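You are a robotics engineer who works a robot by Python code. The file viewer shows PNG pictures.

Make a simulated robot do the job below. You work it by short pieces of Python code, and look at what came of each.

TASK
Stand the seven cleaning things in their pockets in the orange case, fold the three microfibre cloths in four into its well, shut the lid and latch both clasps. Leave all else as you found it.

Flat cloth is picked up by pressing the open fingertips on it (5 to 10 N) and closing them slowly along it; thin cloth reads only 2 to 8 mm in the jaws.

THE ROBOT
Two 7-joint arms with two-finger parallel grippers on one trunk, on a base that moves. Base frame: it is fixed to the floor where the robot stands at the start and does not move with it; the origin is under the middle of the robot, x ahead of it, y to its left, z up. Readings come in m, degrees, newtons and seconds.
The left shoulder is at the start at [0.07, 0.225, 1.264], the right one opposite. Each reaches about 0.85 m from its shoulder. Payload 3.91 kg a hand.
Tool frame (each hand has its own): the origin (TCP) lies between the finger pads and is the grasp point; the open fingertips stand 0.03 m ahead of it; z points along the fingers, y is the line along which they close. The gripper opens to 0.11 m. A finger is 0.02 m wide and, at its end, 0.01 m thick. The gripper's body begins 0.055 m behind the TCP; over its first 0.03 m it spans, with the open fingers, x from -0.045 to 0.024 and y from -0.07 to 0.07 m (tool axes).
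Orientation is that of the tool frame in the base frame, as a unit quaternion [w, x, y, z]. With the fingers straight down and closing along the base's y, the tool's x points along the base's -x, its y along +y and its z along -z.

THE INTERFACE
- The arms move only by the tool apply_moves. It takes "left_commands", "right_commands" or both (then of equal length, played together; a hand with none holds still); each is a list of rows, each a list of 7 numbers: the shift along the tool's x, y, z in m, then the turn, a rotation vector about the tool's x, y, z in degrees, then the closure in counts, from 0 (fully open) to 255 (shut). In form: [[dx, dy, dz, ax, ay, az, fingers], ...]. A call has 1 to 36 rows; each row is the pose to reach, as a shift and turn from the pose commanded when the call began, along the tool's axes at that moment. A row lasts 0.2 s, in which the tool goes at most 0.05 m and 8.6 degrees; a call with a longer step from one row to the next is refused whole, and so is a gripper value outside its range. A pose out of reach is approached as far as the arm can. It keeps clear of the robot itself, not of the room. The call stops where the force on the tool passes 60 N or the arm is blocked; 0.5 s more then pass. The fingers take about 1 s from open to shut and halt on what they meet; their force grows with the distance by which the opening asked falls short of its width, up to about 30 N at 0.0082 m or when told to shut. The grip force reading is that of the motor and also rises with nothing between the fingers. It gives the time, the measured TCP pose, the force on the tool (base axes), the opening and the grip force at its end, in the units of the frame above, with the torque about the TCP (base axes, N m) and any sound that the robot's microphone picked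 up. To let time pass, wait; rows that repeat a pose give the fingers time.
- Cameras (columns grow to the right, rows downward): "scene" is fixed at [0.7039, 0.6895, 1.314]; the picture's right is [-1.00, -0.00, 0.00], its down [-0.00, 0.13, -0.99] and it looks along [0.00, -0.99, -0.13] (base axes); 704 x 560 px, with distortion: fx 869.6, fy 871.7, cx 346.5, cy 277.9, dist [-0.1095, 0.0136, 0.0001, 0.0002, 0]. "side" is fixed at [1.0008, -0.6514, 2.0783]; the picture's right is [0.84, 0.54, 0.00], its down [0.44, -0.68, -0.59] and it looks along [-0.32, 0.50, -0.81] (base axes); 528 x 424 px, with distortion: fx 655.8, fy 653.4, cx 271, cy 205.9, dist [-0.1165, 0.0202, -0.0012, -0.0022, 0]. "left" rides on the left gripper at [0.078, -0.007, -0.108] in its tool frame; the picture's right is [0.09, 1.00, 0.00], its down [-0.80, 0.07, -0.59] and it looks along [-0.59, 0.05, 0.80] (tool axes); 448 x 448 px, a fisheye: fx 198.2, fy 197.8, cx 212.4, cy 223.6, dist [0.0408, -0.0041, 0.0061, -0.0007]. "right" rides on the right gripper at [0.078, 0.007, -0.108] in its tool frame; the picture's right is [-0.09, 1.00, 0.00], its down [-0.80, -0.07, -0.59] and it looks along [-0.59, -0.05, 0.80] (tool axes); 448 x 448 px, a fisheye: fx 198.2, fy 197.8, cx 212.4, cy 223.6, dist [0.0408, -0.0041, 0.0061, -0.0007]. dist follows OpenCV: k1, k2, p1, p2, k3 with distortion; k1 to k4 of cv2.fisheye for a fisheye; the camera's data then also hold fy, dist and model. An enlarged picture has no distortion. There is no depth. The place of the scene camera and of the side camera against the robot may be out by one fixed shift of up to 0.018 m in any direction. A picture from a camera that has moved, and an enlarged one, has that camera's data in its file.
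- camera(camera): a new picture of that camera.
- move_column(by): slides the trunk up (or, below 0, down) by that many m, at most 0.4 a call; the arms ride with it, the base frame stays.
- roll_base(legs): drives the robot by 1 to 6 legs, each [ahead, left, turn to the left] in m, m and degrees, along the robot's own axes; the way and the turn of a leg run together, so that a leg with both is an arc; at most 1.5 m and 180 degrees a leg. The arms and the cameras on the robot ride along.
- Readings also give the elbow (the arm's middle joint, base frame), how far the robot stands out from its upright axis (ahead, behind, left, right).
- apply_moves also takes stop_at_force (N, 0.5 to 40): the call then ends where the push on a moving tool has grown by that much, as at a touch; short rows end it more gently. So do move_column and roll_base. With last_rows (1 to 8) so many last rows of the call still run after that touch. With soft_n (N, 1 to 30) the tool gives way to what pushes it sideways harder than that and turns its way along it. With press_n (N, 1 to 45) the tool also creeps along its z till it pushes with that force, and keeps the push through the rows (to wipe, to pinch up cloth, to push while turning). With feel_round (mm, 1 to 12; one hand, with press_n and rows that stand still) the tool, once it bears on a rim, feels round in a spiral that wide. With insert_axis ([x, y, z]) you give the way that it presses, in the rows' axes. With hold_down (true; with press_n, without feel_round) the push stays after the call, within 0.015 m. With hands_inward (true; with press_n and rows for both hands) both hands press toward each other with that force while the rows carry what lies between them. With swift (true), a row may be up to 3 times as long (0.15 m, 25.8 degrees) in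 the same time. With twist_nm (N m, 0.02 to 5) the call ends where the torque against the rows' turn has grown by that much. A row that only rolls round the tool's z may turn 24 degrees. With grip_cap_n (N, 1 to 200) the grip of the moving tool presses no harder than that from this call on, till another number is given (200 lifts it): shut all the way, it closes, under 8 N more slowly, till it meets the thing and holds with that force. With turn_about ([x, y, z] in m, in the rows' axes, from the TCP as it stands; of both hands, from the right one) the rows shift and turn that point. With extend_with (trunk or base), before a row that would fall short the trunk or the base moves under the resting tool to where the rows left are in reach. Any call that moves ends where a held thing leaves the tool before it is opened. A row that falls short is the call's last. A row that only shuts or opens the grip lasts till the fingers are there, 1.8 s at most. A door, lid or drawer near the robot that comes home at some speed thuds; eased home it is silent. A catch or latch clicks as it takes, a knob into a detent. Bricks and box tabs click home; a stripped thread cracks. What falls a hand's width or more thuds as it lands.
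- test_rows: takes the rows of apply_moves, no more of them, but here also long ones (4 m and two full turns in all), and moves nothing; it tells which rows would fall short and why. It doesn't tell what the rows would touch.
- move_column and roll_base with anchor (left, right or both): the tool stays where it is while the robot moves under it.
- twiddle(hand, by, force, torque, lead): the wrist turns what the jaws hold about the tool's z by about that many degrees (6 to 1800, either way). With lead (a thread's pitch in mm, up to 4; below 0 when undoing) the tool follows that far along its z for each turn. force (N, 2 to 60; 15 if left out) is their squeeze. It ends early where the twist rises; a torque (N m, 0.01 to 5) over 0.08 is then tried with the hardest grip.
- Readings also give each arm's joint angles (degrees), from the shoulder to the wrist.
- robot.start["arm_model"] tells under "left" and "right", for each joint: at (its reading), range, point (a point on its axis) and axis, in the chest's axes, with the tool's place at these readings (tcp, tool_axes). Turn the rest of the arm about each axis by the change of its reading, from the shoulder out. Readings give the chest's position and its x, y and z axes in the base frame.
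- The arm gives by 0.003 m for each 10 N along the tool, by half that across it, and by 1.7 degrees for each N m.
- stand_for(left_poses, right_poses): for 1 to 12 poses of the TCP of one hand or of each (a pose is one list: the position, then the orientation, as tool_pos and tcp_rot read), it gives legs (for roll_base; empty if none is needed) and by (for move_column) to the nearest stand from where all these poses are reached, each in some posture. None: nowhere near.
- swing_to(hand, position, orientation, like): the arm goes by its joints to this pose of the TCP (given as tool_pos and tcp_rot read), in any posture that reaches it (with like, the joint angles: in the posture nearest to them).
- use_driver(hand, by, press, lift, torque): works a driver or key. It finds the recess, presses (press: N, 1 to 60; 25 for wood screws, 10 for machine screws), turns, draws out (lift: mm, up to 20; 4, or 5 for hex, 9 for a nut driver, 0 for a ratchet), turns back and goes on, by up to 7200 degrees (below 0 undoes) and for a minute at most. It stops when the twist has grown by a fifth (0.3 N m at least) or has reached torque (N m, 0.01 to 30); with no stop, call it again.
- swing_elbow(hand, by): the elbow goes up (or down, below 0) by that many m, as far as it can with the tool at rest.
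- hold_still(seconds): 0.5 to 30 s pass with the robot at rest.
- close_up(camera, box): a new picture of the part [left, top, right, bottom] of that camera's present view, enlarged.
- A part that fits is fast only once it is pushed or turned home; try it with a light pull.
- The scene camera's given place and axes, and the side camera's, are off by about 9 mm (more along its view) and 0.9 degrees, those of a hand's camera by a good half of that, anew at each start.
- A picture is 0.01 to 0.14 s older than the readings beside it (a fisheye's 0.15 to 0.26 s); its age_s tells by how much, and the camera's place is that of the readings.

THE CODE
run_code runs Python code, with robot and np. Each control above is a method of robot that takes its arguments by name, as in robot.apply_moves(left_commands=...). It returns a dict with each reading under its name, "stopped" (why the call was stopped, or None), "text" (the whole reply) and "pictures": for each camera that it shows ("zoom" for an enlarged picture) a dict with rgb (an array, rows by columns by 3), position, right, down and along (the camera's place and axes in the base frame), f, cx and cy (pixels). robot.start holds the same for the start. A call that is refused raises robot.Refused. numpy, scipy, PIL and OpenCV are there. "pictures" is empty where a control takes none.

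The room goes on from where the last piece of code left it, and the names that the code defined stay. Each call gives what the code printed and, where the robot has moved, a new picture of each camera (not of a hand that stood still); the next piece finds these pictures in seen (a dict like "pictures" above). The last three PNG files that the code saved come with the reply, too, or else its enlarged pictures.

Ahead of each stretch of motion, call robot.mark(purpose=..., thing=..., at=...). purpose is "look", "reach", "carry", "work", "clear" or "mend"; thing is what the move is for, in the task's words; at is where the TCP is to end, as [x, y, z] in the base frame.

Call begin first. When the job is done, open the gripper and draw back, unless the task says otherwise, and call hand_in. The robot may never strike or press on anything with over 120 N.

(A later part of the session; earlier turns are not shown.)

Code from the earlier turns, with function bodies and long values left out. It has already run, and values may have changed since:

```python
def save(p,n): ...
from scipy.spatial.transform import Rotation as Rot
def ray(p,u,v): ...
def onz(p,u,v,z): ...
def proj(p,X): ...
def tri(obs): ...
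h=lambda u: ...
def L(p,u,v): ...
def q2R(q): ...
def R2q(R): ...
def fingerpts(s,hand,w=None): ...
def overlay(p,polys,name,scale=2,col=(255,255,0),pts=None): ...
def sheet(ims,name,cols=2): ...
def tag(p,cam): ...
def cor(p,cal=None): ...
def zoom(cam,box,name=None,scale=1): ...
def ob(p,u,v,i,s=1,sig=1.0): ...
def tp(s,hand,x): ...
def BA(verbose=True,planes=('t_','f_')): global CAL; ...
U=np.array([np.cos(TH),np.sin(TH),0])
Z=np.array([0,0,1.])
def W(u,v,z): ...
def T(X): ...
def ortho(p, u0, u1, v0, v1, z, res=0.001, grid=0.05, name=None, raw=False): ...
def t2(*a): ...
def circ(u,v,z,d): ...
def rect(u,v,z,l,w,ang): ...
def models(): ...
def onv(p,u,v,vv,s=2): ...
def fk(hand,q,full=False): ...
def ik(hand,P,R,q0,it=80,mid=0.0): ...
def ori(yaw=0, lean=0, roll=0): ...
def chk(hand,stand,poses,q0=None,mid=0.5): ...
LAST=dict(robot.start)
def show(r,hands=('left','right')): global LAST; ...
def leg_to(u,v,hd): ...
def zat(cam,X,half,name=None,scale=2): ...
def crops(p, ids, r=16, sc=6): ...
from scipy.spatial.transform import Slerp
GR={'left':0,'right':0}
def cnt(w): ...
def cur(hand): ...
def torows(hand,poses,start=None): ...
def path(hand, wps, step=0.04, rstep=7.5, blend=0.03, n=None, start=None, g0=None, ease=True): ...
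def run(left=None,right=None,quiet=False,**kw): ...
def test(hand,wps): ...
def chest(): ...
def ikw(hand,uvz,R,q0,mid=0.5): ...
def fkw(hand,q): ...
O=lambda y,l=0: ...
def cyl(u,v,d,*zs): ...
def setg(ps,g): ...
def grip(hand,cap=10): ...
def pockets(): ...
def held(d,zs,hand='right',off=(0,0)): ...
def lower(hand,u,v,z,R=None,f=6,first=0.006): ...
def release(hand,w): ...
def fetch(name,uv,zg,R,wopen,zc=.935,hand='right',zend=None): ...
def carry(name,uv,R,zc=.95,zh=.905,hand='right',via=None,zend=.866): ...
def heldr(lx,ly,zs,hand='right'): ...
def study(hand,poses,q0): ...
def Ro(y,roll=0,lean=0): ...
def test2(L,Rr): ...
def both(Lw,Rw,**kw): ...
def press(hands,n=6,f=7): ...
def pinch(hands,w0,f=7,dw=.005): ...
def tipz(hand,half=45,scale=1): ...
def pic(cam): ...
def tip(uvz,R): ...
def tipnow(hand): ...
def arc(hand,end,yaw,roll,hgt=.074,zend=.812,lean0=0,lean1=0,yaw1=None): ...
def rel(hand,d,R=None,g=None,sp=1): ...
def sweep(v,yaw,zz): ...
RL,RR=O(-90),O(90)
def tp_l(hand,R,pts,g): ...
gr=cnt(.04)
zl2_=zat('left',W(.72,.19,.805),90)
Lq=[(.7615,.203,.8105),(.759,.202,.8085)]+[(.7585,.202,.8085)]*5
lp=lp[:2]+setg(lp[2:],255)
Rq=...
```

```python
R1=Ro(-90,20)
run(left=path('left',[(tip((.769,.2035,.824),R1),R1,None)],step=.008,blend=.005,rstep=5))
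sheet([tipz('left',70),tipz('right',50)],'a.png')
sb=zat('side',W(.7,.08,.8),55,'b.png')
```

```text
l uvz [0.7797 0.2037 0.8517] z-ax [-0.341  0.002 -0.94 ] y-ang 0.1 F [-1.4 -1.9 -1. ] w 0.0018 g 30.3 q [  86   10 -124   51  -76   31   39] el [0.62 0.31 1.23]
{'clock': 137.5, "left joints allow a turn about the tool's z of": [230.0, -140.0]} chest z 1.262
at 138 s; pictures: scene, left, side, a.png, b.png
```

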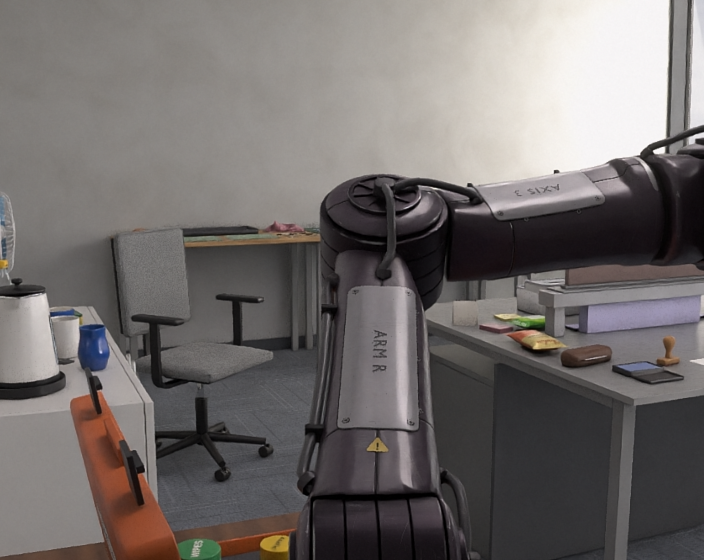

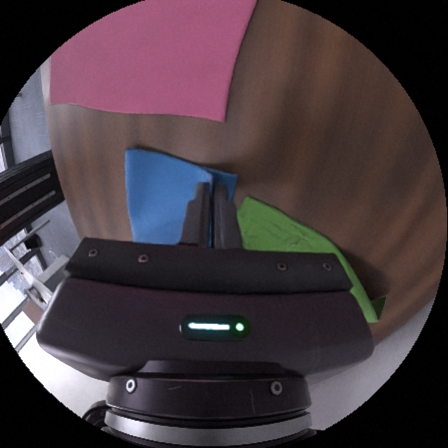

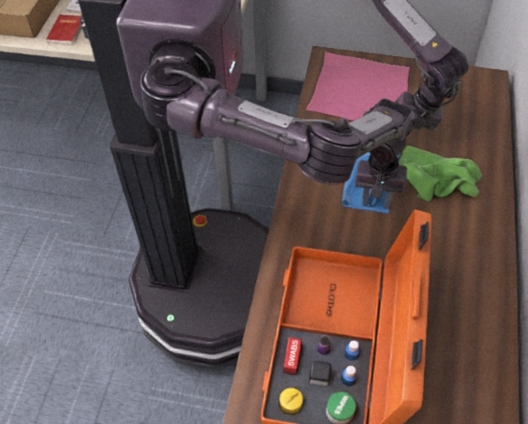

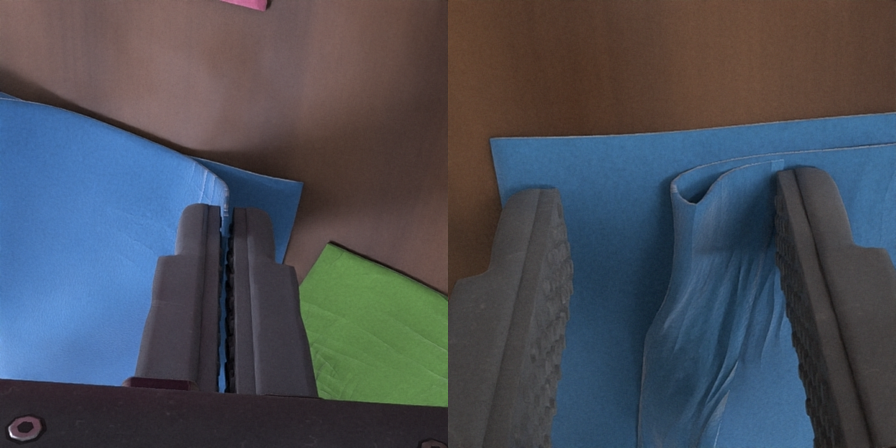

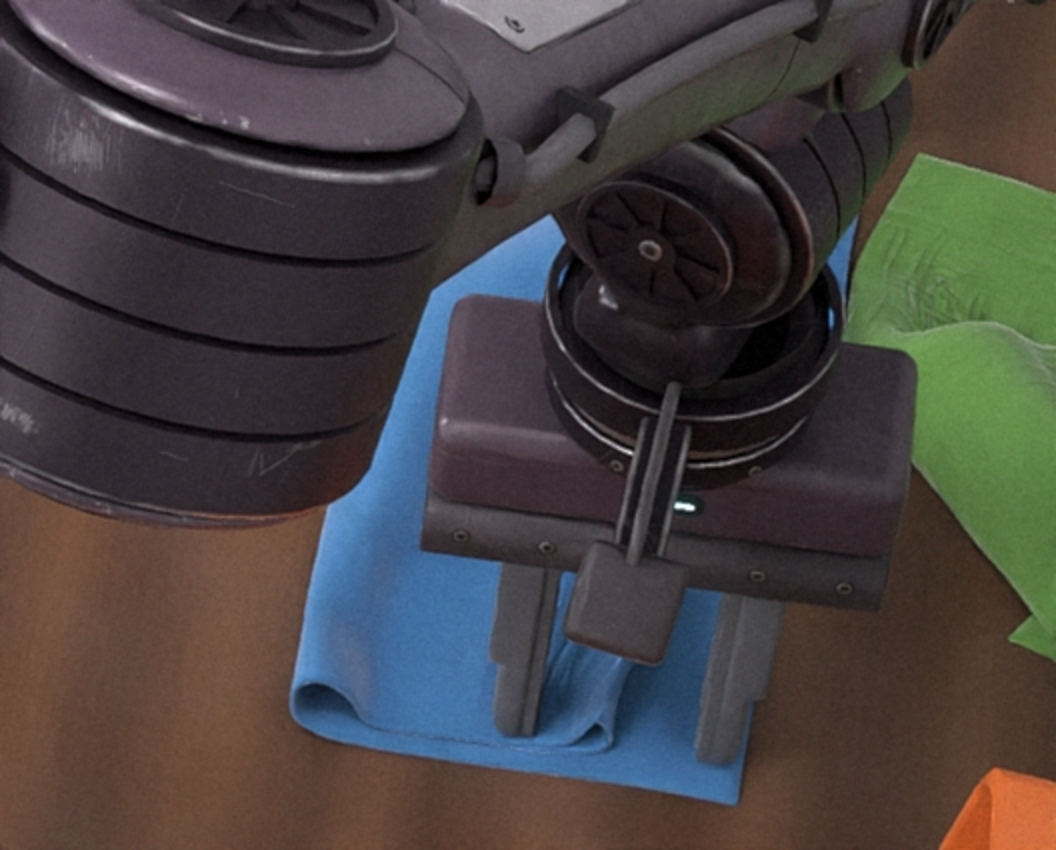

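```python
run(right=tp_l('right',RR,[(.7334,-.0115,.807),(.732,-.0115,.812),(.729,-.0115,.815),(.727,-.0115,.815)],gr))
sheet([tipz('left',70),tipz('right',50)],'a.png')
sb=zat('side',W(.7,.08,.8),55,'b.png')
```

```text
r uvz [ 0.7276 -0.012   0.8441] z-ax [-0.006  0.001 -1.   ] y-ang -179.7 F [ 0.  -0.2  0.2] w 0.0398 g 0.1 q [  87   16 -116   85  -63    0   70] el [ 0.62 -0.25  1.24]
{'clock': 138.5, "right joints allow a turn about the tool's z of": [110.0, -260.0]} chest z 1.262
at 139 s; pictures: scene, right, side, a.png, b.png
```

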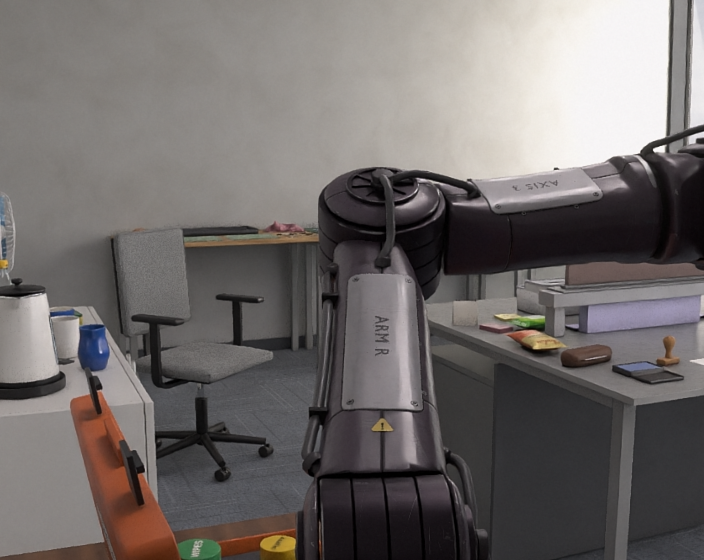

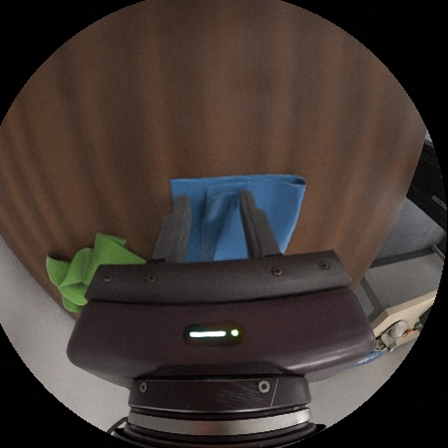

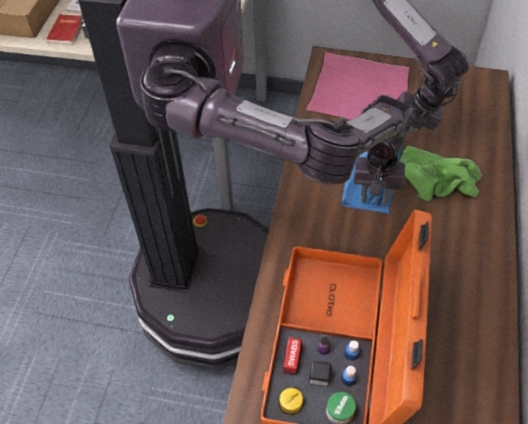

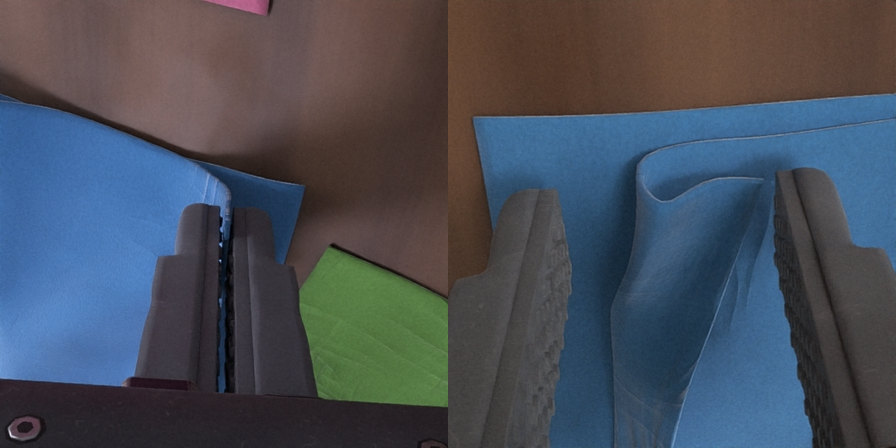

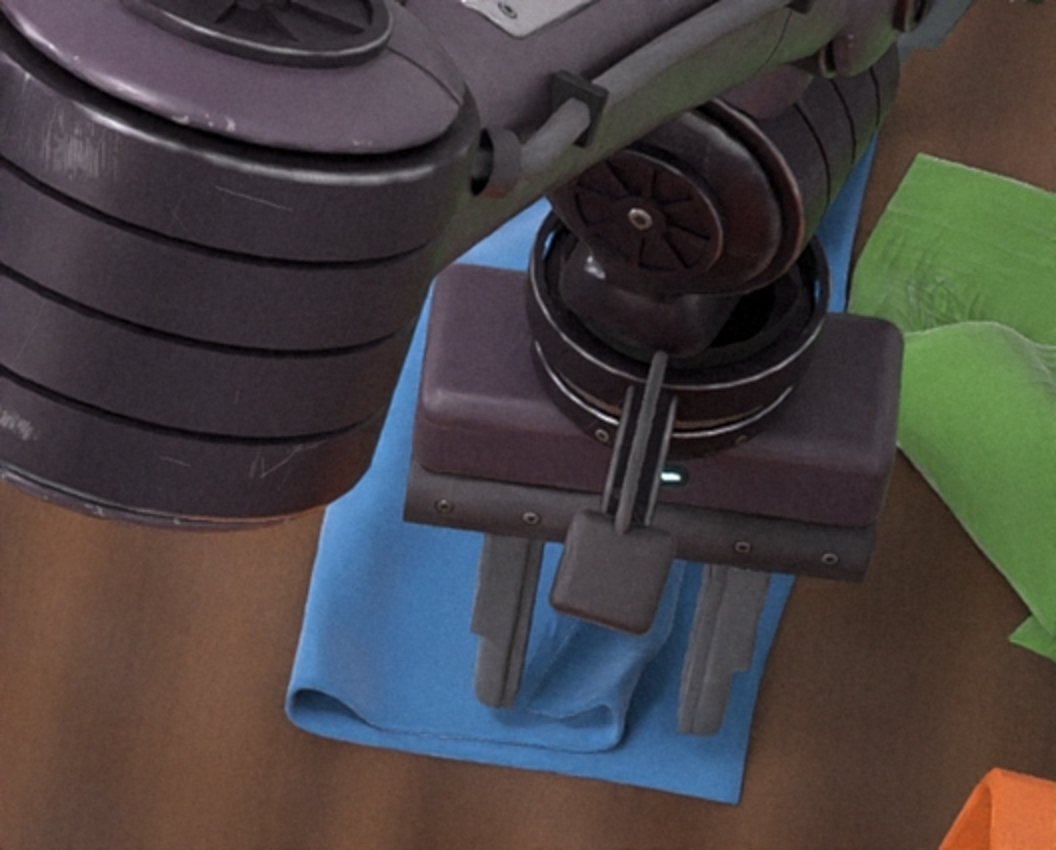

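```python
Rq=[(.7275,-.006,.812),(.7275,-.001,.808),(.7275,.001,.805),(.730,.001,.8046),(.737,.0,.8046),(.744,-.002,.805),(.751,-.005,.8058),(.758,-.008,.8065),(.766,-.011,.807),(.774,-.013,.808),(.778,-.014,.810)]
run(right=tp_l('right',RR,Rq,gr))
sheet([tipz('left',70),tipz('right',60)],'a.png')
sb=zat('side',W(.7,.08,.8),55,'b.png')
```

```text
r uvz [ 0.7777 -0.0142  0.8399] z-ax [ 0.003 -0.001 -1.   ] y-ang 179.8 F [0.2 0.7 0.2] w 0.0398 g 0.1 q [  86   11 -116   72  -63    4   63] el [ 0.62 -0.22  1.23]
{'clock': 141.2, "right joints allow a turn about the tool's z of": [120.0, -250.0]} chest z 1.262
at 141 s; pictures: scene, right, side, a.png, b.png
```

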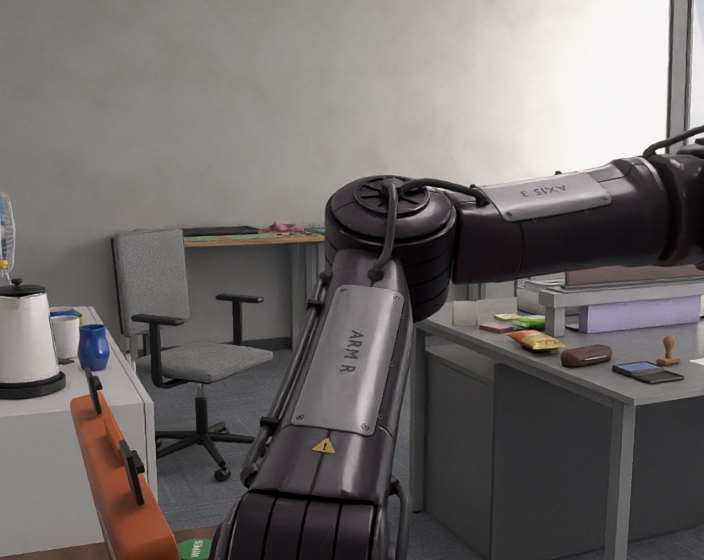

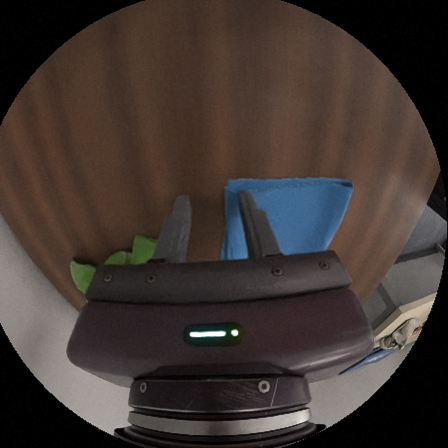

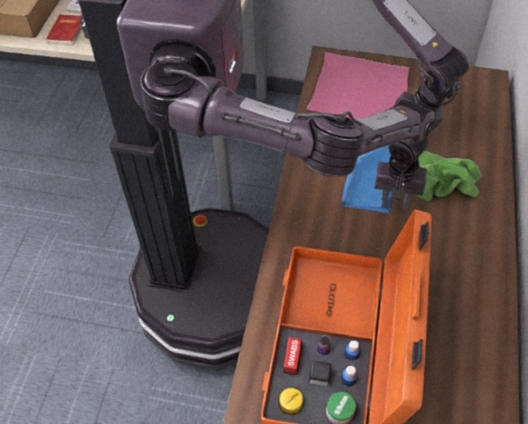

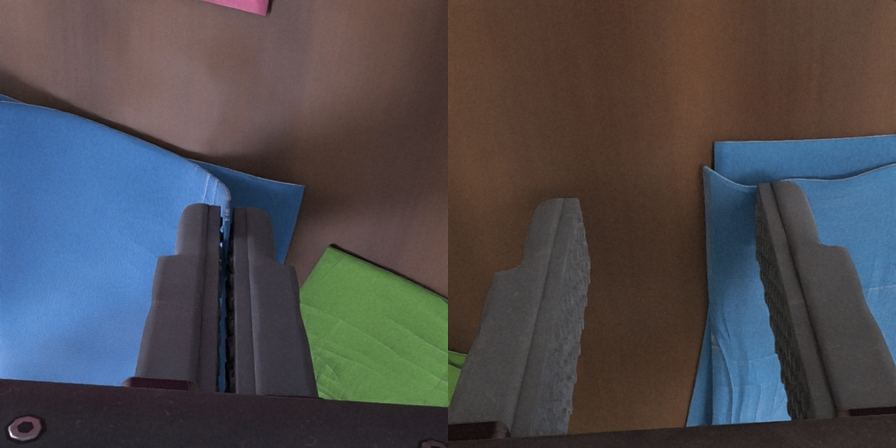

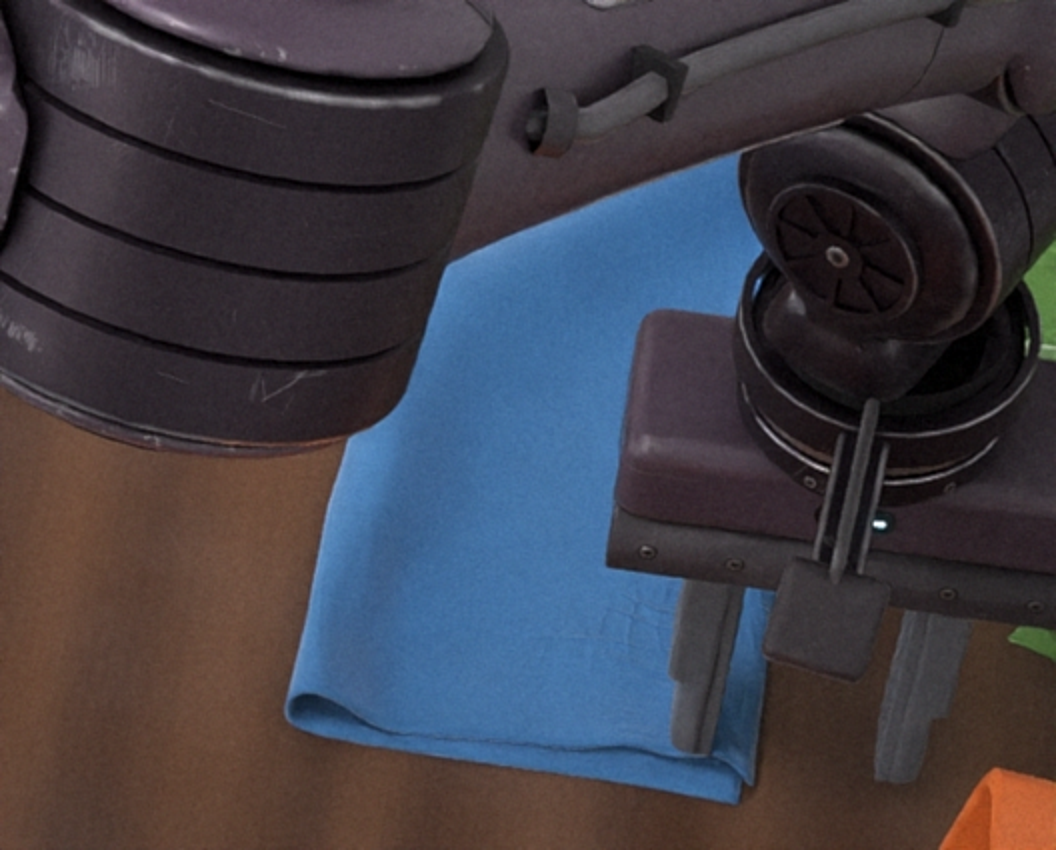

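```python
robot.mark(purpose='work',thing='blue microfibre cloth',at=W(.782,.205,.84).tolist())
R1=Ro(-90,25)
lp=path('left',[(tip((.772,.206,.813),R1),R1,None)],step=.006,blend=.004)
pe=lp[-1][0];lp+=[(pe+W(.0015*k,0,.0012*k),R1,cnt(.022)) for k in range(1,6)]
rp=path('right',[((.775,-.014,.875),None,None)],step=.02,blend=.01)
run(lp,rp)
robot.mark(purpose='clear',thing='blue microfibre cloth',at=W(.72,.2,.93).tolist())
Lp,Rp_=both([(T(cur('left')[0])+[.005,0,.035],None,None,.6),((.70,.20,.93),O(-120),cnt(.046))],[((.765,-.005,.92),O(120),cnt(.046))],blend=.025)
run(Lp,Rp_)
zl=zat('left',W(.71,.16,.8),90);zr=zat('right',W(.71,.04,.8),90);sb=zat('side',W(.7,.1,.8),70)
sheet([ortho(z,.58,.84,-.07,.27,.803,.0006,.02) for z in(zl,zr,sb)],'a.png',3)
```

```text
l uvz [0.7918 0.2063 0.8467] z-ax [-0.427 -0.001 -0.904] y-ang -0.1 F [-1.4 -0.2 -2.4] w 0.0219 g 0.1 q [  84   -2 -145   34  -73   56   35] el [0.62 0.24 1.22]
r uvz [ 0.7751 -0.0142  0.8754] z-ax [ 0.003 -0.001 -1.   ] y-ang 179.8 F [-0.3  1.1 -0.3] w 0.0398 g 0.0 q [  90   13 -115   77  -66    6   65] el [ 0.62 -0.23  1.26]
{'clock': 144.1, "left joints allow a turn about the tool's z of": [210.0, -150.0], "right joints allow a turn about the tool's z of": [120.0, -250.0]} chest z 1.2623
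l uvz [0.6996 0.1992 0.9286] z-ax [ 0.003  0.003 -1.   ] y-ang -29.9 F [-1.5  0.4 -2.6] w 0.0469 g 0.0 q [ 106   35 -124  108  -63    5   41] el [0.57 0.43 1.32]
r uvz [ 0.7647 -0.0045  0.9201] z-ax [-0.004 -0.002 -1.   ] y-ang -150.1 F [-0.  -0.6 -1.5] w 0.046 g 0.1 q [  98   13 -116   83  -66   10   40] el [ 0.62 -0.23  1.3 ]
{'clock': 147.1, "left joints allow a turn about the tool's z of": [220.0, -140.0], "right joints allow a turn about the tool's z of": [140.0, -230.0]} chest z 1.2625
at 147 s; pictures: scene, right, left, side, a.png
```

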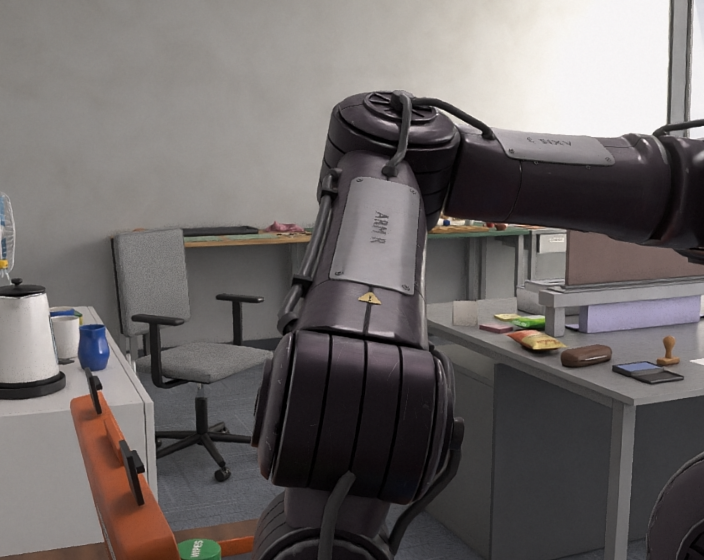

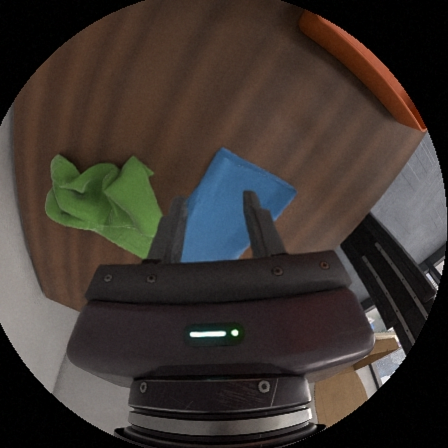

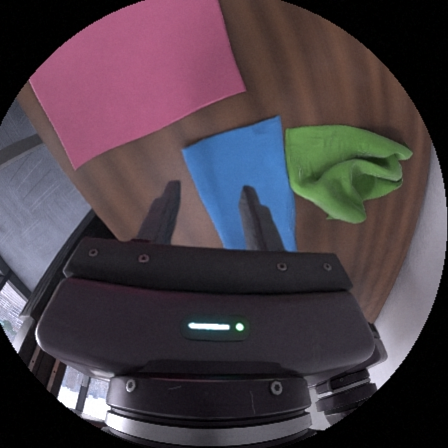

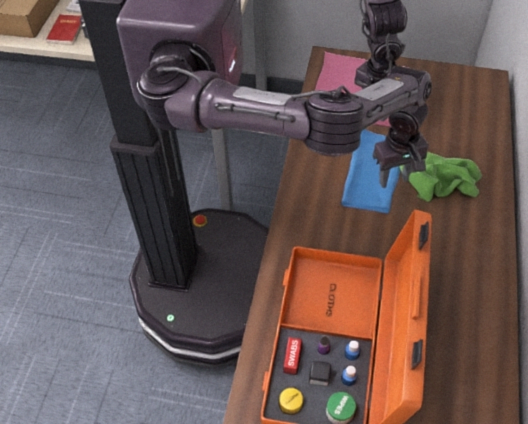

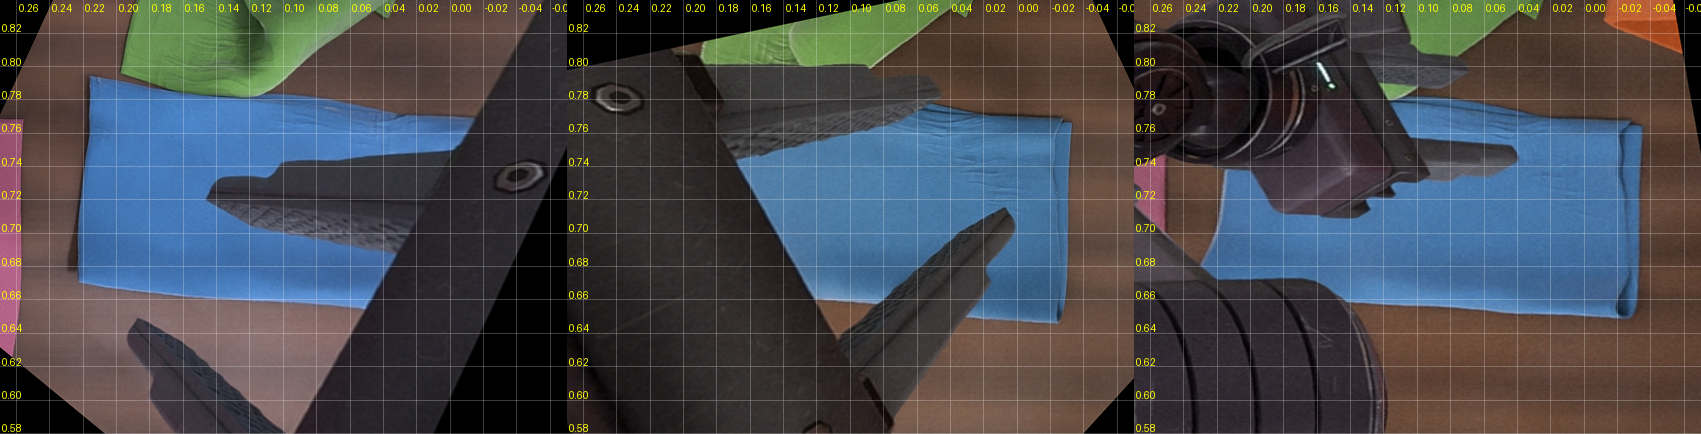

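```python
from scipy.spatial import cKDTree
def boxpts(x,y,z,d=.006):
    g=[np.linspace(a,b,max(2,int((b-a)/d)+1)) for a,b in(x,y,z)]
    P=np.stack(np.meshgrid(*g,indexing='ij'),-1).reshape(-1,3)
    m=np.zeros(len(P),bool)
    for j,(a,b) in enumerate((x,y,z)): m|=(np.isclose(P[:,j],a)|np.isclose(P[:,j],b))
    return P[m]
def cylpts(r,z0,z1): return np.array([[r*np.cos(a),r*np.sin(a),z] for z in np.arange(z0,z1,.008) for a in np.linspace(0,6.28,36)])
def handpts(w):
    a=w/2
    return np.vstack([boxpts((-.01,.01),(a,a+.01),(.005,.03),.004),boxpts((-.01,.01),(-a-.01,-a),(.005,.03),.004),boxpts((-.011,.011),(a,a+.016),(-.055,.005),.004),boxpts((-.011,.011),(-a-.016,-a),(-.055,.005),.004),
      boxpts((-.026,.026),(-.066,.066),(-.105,-.055)),boxpts((-.047,-.02),(-.022,.022),(-.10,-.056)),cylpts(.042,-.15,-.105),cylpts(.06,-.26,-.15),boxpts((.066,.108),(-.022,.022),(-.14,-.097))])
LA=np.radians(100.5);HG=np.array([.7635,.851])
def lidpts(ang):
    P=np.vstack([boxpts((0,.203),(-.594,-.192),(.032,.036),.005),boxpts((.199,.203),(-.594,-.192),(0,.036),.005),boxpts((0,.203),(-.196,-.192),(0,.036),.005),boxpts((0,.203),(-.594,-.59),(0,.036),.005),boxpts((0,.004),(-.594,-.192),(0,.036),.005),
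      boxpts((.203,.242),(-.293,-.252),(.003,.02),.005),boxpts((.203,.242),(-.531,-.49),(.003,.02),.005),boxpts((.203,.218),(-.432,-.352),(.005,.012),.005)])
    c,s=np.cos(ang),np.sin(ang)
    return np.stack([HG[0]-P[:,0]*c+P[:,2]*s,P[:,1],HG[1]+P[:,0]*s+P[:,2]*c],1)
CASE=np.vstack([boxpts((.558,.565),(-.594,-.192),(.8,.851),.004),boxpts((.755,.761),(-.594,-.192),(.8,.851),.004),boxpts((.558,.761),(-.198,-.192),(.8,.851),.004),boxpts((.558,.761),(-.391,-.385),(.8,.847),.004),boxpts((.58,.745),(-.575,-.41),(.83,.878),.006)])
KD=cKDTree(np.vstack([CASE,lidpts(LA)]))
def clear(lp=None,rp=None,wl=.004,wr=.004):
    out=[]
    for i in range(len(lp or rp)):
        H=[T(ps[i][0]+handpts(w_)@ps[i][1].T) for ps,w_ in((lp,wl),(rp,wr)) if ps]
        o=[KD.query(h_)[0].min() for h_ in H]
        if len(H)==2:o.append(cKDTree(H[0]).query(H[1])[0].min())
        out.append(o)
    return (np.array(out)*1000).round().astype(int).T
def Rz(a): return Rot.from_rotvec(Z*np.radians(a)).as_matrix()
def pair(M,al,rho=0,sep=.086,ll=-35,lr=0,dzl=.005,dzr=0):
    # M: midpoint of the tips (uvz), al: direction left->right tip, rho: roll about that line
    d=Rz(al)@U;Q=Rot.from_rotvec(d*np.radians(rho)).as_matrix()
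    Rl,Rr=Q@ori(180+al,ll),Q@ori(180+al,lr)
    return (tip(np.array(M)-T(d)*sep/2+[0,0,dzl],Rl),Rl),(tip(np.array(M)+T(d)*sep/2+[0,0,dzr],Rr),Rr)
def pairpath(seq,g=None,**kw):
    pk={k:kw.pop(k) for k in list(kw) if k in('sep','ll','lr','dzl','dzr')}
    Lw,Rw=[],[]
    for s in seq:
        a,b=pair(*s[:3],**pk);sp=s[3] if len(s)>3 else 1
        Lw.append((a[0],a[1],g,sp));Rw.append((b[0],b[1],g,sp))
    return sync(Lw,Rw,**kw)
def sync(Lw,Rw,step=.04,rstep=7.5,blend=.03):
    # both hands pass their waypoints at the same times
    res=[];dur=np.zeros(len(Lw))
    D={}
    for hd,wps in(('left',Lw),('right',Rw)):
        p0,R0=cur(hd);P=[p0];Rs=[R0];G=[GR[hd]]
        for w_ in wps: P.append(W(*w_[0]));Rs.append(Rs[-1] if w_[1] is None else w_[1]);G.append(G[-1] if w_[2] is None else w_[2])
        P=np.array(P);RR=Rot.from_matrix(np.array(Rs));D[hd]=(P,RR,G)
        dur=np.maximum(dur,[max(np.linalg.norm(P[i+1]-P[i])/(step*(wps[i][3] if len(wps[i])>3 else 1)),np.degrees((RR[i].inv()*RR[i+1]).magnitude())/rstep,.3) for i in range(len(wps))])
    tk=np.concatenate([[0],np.cumsum(dur)]);wd=blend/step*.75;tot=tk[-1]+2*wd;N=int(np.ceil(tot))
    for hd in('left','right'):
        P,RR,G=D[hd];sl=Slerp(tk,RR);out=[]
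        for k in range(1,N+1):
            t=k/N*tot-wd;ts=np.clip(t+np.linspace(-1,1,15)*wd,0,tk[-1])
            out.append((np.array([np.interp(ts,tk,P[:,j]).mean() for j in range(3)]),sl(ts).mean().as_matrix(),float(np.interp(np.clip(t,0,tk[-1]),tk,G))))
        out[-1]=(P[-1],RR[-1].as_matrix(),G[-1]);res.append(out)
    return res
def testp(lp,rp):
    k=max(1,int(np.ceil(len(lp)/36)))
    r=robot.test_rows(left_commands=torows('left',lp[::-k][::-1]),right_commands=torows('right',rp[::-k][::-1]));print(r['text'])
M0=(.72,.0945)
print(T(pair((*M0,.81),-90,25)[1][1][:,2]),T(pair((*M0,.81),-90,-25)[1][1][:,2]))
lp,rp=pairpath([((*M0,.86),-5.5,0),((*M0,.803),-5.5,0),((*M0,.93),-5.5,0),((.69,.05,.97),-30,0),((.66,0,.975),-60,0),((.65,-.03,.975),-90,0)])
print(clear(lp,rp,.046,.046));testp(lp,rp)
for rho in(15,25):
    seq=[((.65,-.23,.975),-90,0),((.70,-.30,.965),-90,-rho),((.715,-.30,.92),-90,-rho),((.66,-.30,.865),-90,-rho),((.62,-.30,.82),-90,-rho)]
    PP=[pair(*s) for s in seq]
    print(rho,clear([(W(*a[0]),a[1]) for a,b in PP],[(W(*b[0]),b[1]) for a,b in PP],.02,.02))
```

```text
[ 0.4226  0.     -0.9063] [-0.4226 -0.     -0.9063]
[[332 319 308 299 292 283 272 262 252 245 236 233 238 251 267 268 266 265 261 256 251 247 244 242 237 227 222]
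 [ 89 103 117 133 150 167 180 189 199 209 214 214 214 214 212 197 183 164 139 119 107 103  98 103 114 129 126]
 [ 85  68  55  44  30  24  25  13   8  13  17  17  17  17  17  16  16  17  16  15  15  16  16  15  15  16  17]]
every row is in reach
15 [[92 10  1 30 11]
 [85  9  7 28 31]
 [17 17 17 17 17]]
25 [[92  0  1 11  1]
 [85  1  0  2  7]
 [17 18 18 18 18]]
at 147 s; pictures: scene, side
```

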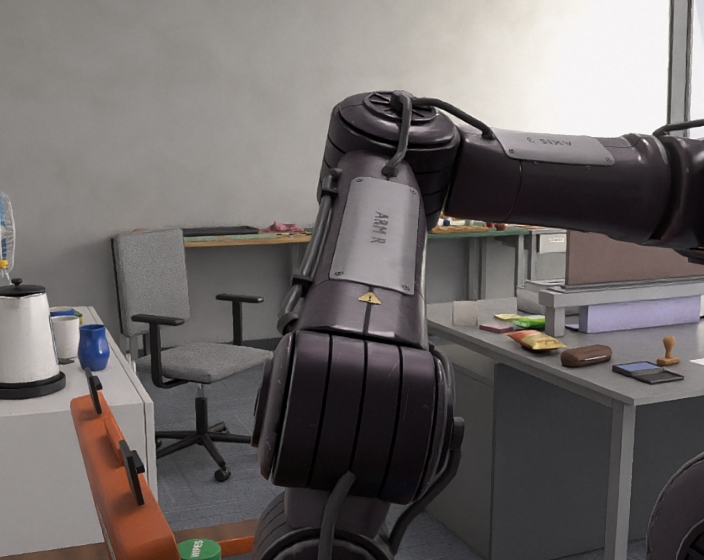

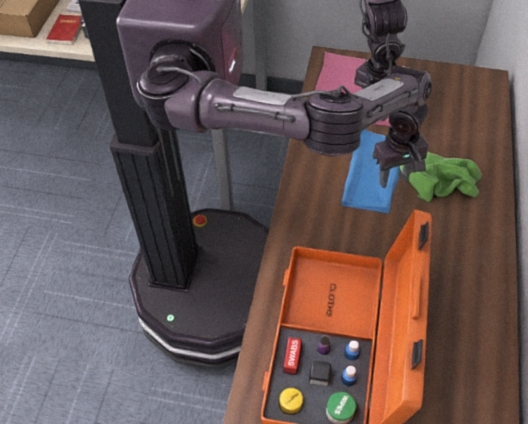

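```python
for ll,lr in((-35,0),(-35,4),(-40,0)):
  for rho in(15,25):
    seq=[((.65,-.23,.975),-90,0),((.70,-.30,.965),-90,rho),((.725,-.30,.92),-90,rho),((.66,-.30,.865),-90,rho),((.62,-.30,.82),-90,rho),((.63,-.30,.82),-90,rho)]
    PP=[pair(*s,ll=ll,lr=lr) for s in seq]
    print(ll,lr,rho,clear([(W(*a[0]),a[1]) for a,b in PP],[(W(*b[0]),b[1]) for a,b in PP],.02,.02).tolist())
a,b=pair((*M0,.803),-5.5,0,lr=3)
Lw=[(a[0]+[-.02,.05,.06],ori(-165,-27),None),(a[0]+[-.005,0,.03],a[1],None),(a[0]+[0,0,.003],a[1],None,.4)]
Rw=[(b[0]+[.005,-.04,.065],ori(160,2),None),(b[0]+[.002,0,.03],b[1],None),(b[0]+[0,0,.003],b[1],None,.4)]
lp,rp=sync(Lw,Rw);print(clear(lp,rp,.046,.046));testp(lp,rp)
```

```text
-35 0 15 [[92, 48, 16, 44, 14, 12], [85, 60, 39, 35, 19, 29], [17, 17, 17, 17, 17, 17]]
-35 0 25 [[92, 62, 30, 41, 8, 4], [85, 79, 55, 33, 11, 20], [17, 18, 18, 18, 18, 18]]
-35 4 15 [[92, 48, 16, 44, 14, 12], [85, 59, 39, 34, 19, 28], [30, 30, 30, 30, 30, 30]]
-35 4 25 [[92, 62, 30, 41, 8, 4], [85, 78, 55, 33, 11, 20], [30, 31, 31, 31, 31, 31]]
-40 0 15 [[94, 46, 15, 42, 12, 10], [85, 60, 39, 35, 19, 29], [29, 29, 29, 29, 29, 29]]
-40 0 25 [[94, 59, 27, 36, 6, 3], [85, 79, 55, 33, 11, 20], [29, 29, 29, 29, 29, 29]]
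[[334 324 316 311 303 292 283 272 257 244 235 232 232]
 [ 88  99 112 126 141 157 166 175 189 203 213 214 214]
 [ 87  77  71  68  60  60  67  59  40  33  32  29  27]]
every row is in reach
at 147 s; pictures: scene, side
```

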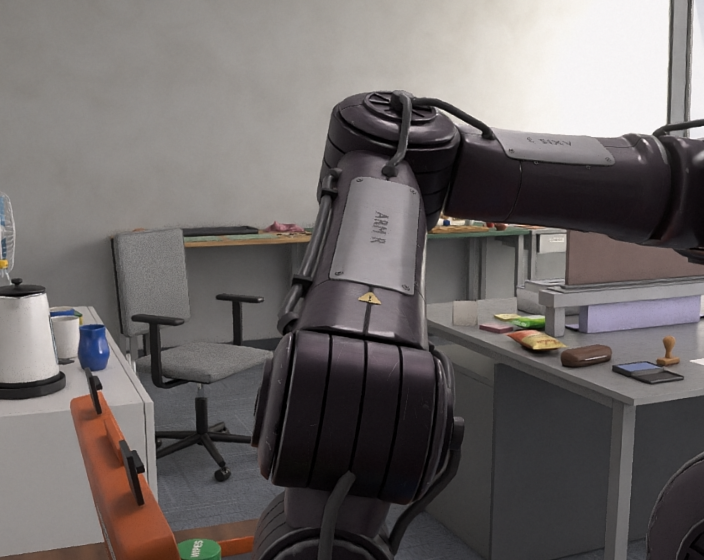

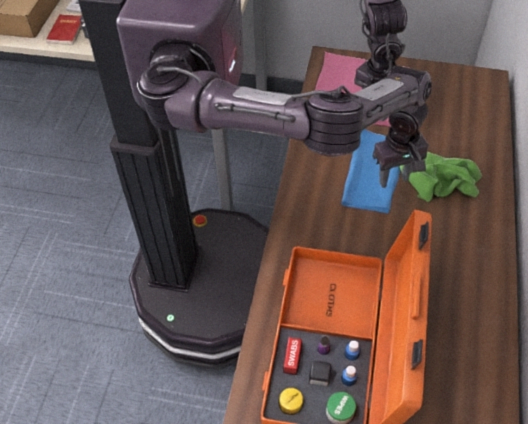

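```python
robot.mark(purpose='reach',thing='blue microfibre cloth',at=W(*b[0]).tolist())
run(lp,rp)
press(['left','right'],4,7)
robot.mark(purpose='work',thing='blue microfibre cloth',at=LAST['right_tool_pos'])
pinch(['left','right'],.046,7,.009)
print(tipnow('left'),tipnow('right'))
sheet([tipz('left',70),tipz('right',70)],'a.png')
sb=zat('side',W(.71,.09,.8),60,'b.png')
```

```text
l uvz [0.6602 0.1003 0.8356] z-ax [ 0.572 -0.053 -0.819] y-ang -95.5 F [-1.3 -0.5 -0.5] w 0.046 g 0.1 q [  87   16 -130  114  -50  -54   -5] el [0.62 0.34 1.23]
r uvz [0.7651 0.091  0.8361] z-ax [-0.05   0.004 -0.999] y-ang -95.3 F [-0.7 -0.8 -0.1] w 0.046 g 0.1 q [  87  -10 -125   57  -60   18  -13] el [ 0.62 -0.12  1.24]
{'clock': 150.5, "left joints allow a turn about the tool's z of": [180.0, -360.0], "right joints allow a turn about the tool's z of": [210.0, -180.0]} chest z 1.2627
l uvz [0.6631 0.0998 0.8319] z-ax [ 0.575 -0.056 -0.816] y-ang -95.5 F [-4.   0.5  6. ] w 0.046 g 0.1 q [  87   16 -131  113  -48  -53   -6] el [0.62 0.34 1.23]
r uvz [0.7649 0.0908 0.8327] z-ax [-0.046  0.005 -0.999] y-ang -95.4 F [-1.3 -2.3  7.2] w 0.046 g 0.0 q [  86  -10 -125   56  -59   18  -14] el [ 0.62 -0.11  1.23]
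{'clock': 151.6, "left joints allow a turn about the tool's z of": [180.0, -360.0], "right joints allow a turn about the tool's z of": [210.0, -170.0]} chest z 1.263
l uvz [0.6646 0.0998 0.8318] z-ax [ 0.58  -0.059 -0.813] y-ang -95.5 F [-2.7 -1.4  7. ] w 0.0037 g 10.5 q [  87   16 -131  113  -47  -54   -7] el [0.62 0.34 1.23]
r uvz [0.7649 0.0913 0.8327] z-ax [-0.043  0.01  -0.999] y-ang -95.4 F [-1.2 -0.8  7.6] w 0.0094 g 29.9 q [  86  -10 -125   56  -59   18  -13] el [ 0.62 -0.12  1.23]
{'clock': 159.0, "left joints allow a turn about the tool's z of": [180.0, -360.0], "right joints allow a turn about the tool's z of": [210.0, -170.0]} chest z 1.2629
[0.682  0.098  0.8074] [0.7636 0.0916 0.8027]
at 159 s; pictures: scene, right, left, side, a.png, b.png
```

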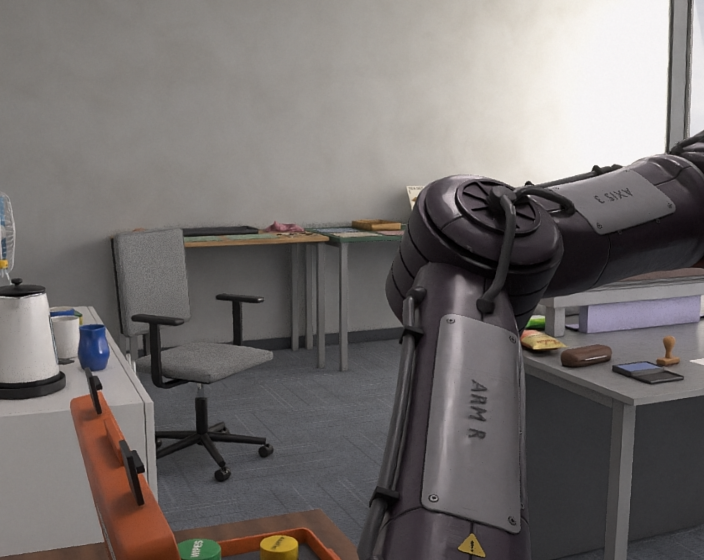

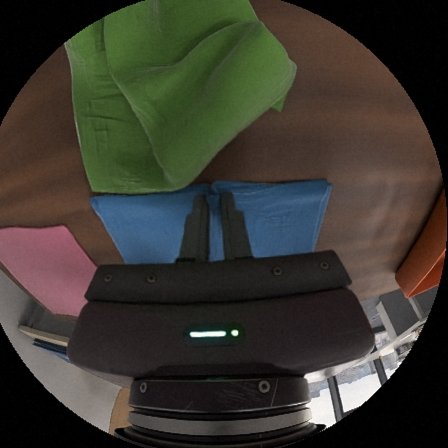

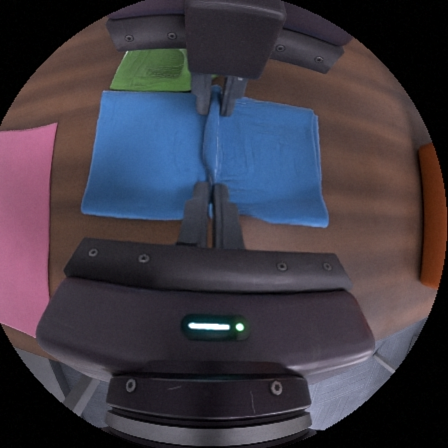

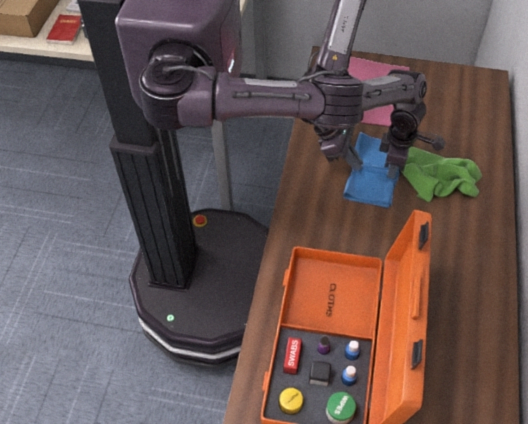

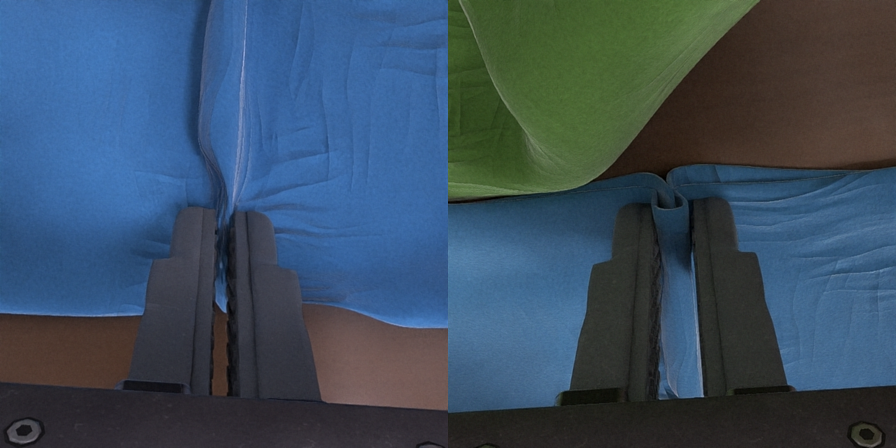

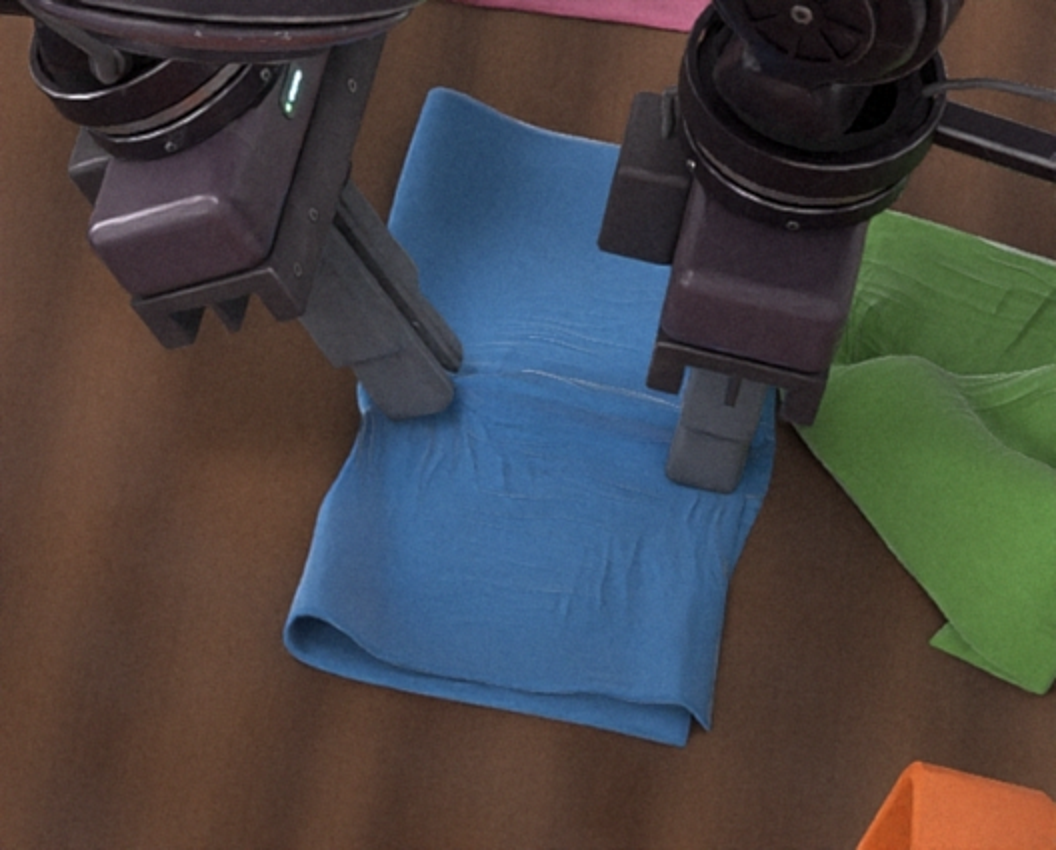

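```python
PKW=dict(sep=.083,lr=3)
M1=(.722,.095)
robot.mark(purpose='work',thing='blue microfibre cloth',at=W(.76,.09,.96).tolist())
lp,rp=pairpath([((*M1,.925),-5.5,0,.5),((.715,.09,.945),-12,0,.6)],**PKW);print(len(lp))
run(lp,rp)
sheet([tipz('left',100),tipz('right',100)],'a.png')
sb=zat('side',W(.71,.09,.88),60,'b.png')
```

```text
9
l uvz [0.6594 0.1019 0.9711] z-ax [ 0.555 -0.117 -0.823] y-ang -101.8 F [-1.3  0.1 -1.7] w 0.0037 g 10.0 q [ 102   26 -115  131  -68  -40    0] el [0.6  0.38 1.31]
r uvz [0.7571 0.0805 0.9723] z-ax [-0.057  0.005 -0.998] y-ang -101.9 F [ 0.4 -2.  -0.9] w 0.0092 g 29.8 q [ 102   -1 -113   73  -72   21   -4] el [ 0.62 -0.16  1.32]
{'clock': 161.3, "left joints allow a turn about the tool's z of": [190.0, -180.0], "right joints allow a turn about the tool's z of": [180.0, -190.0]} chest z 1.2628
at 162 s; pictures: scene, right, left, side, a.png, b.png
```

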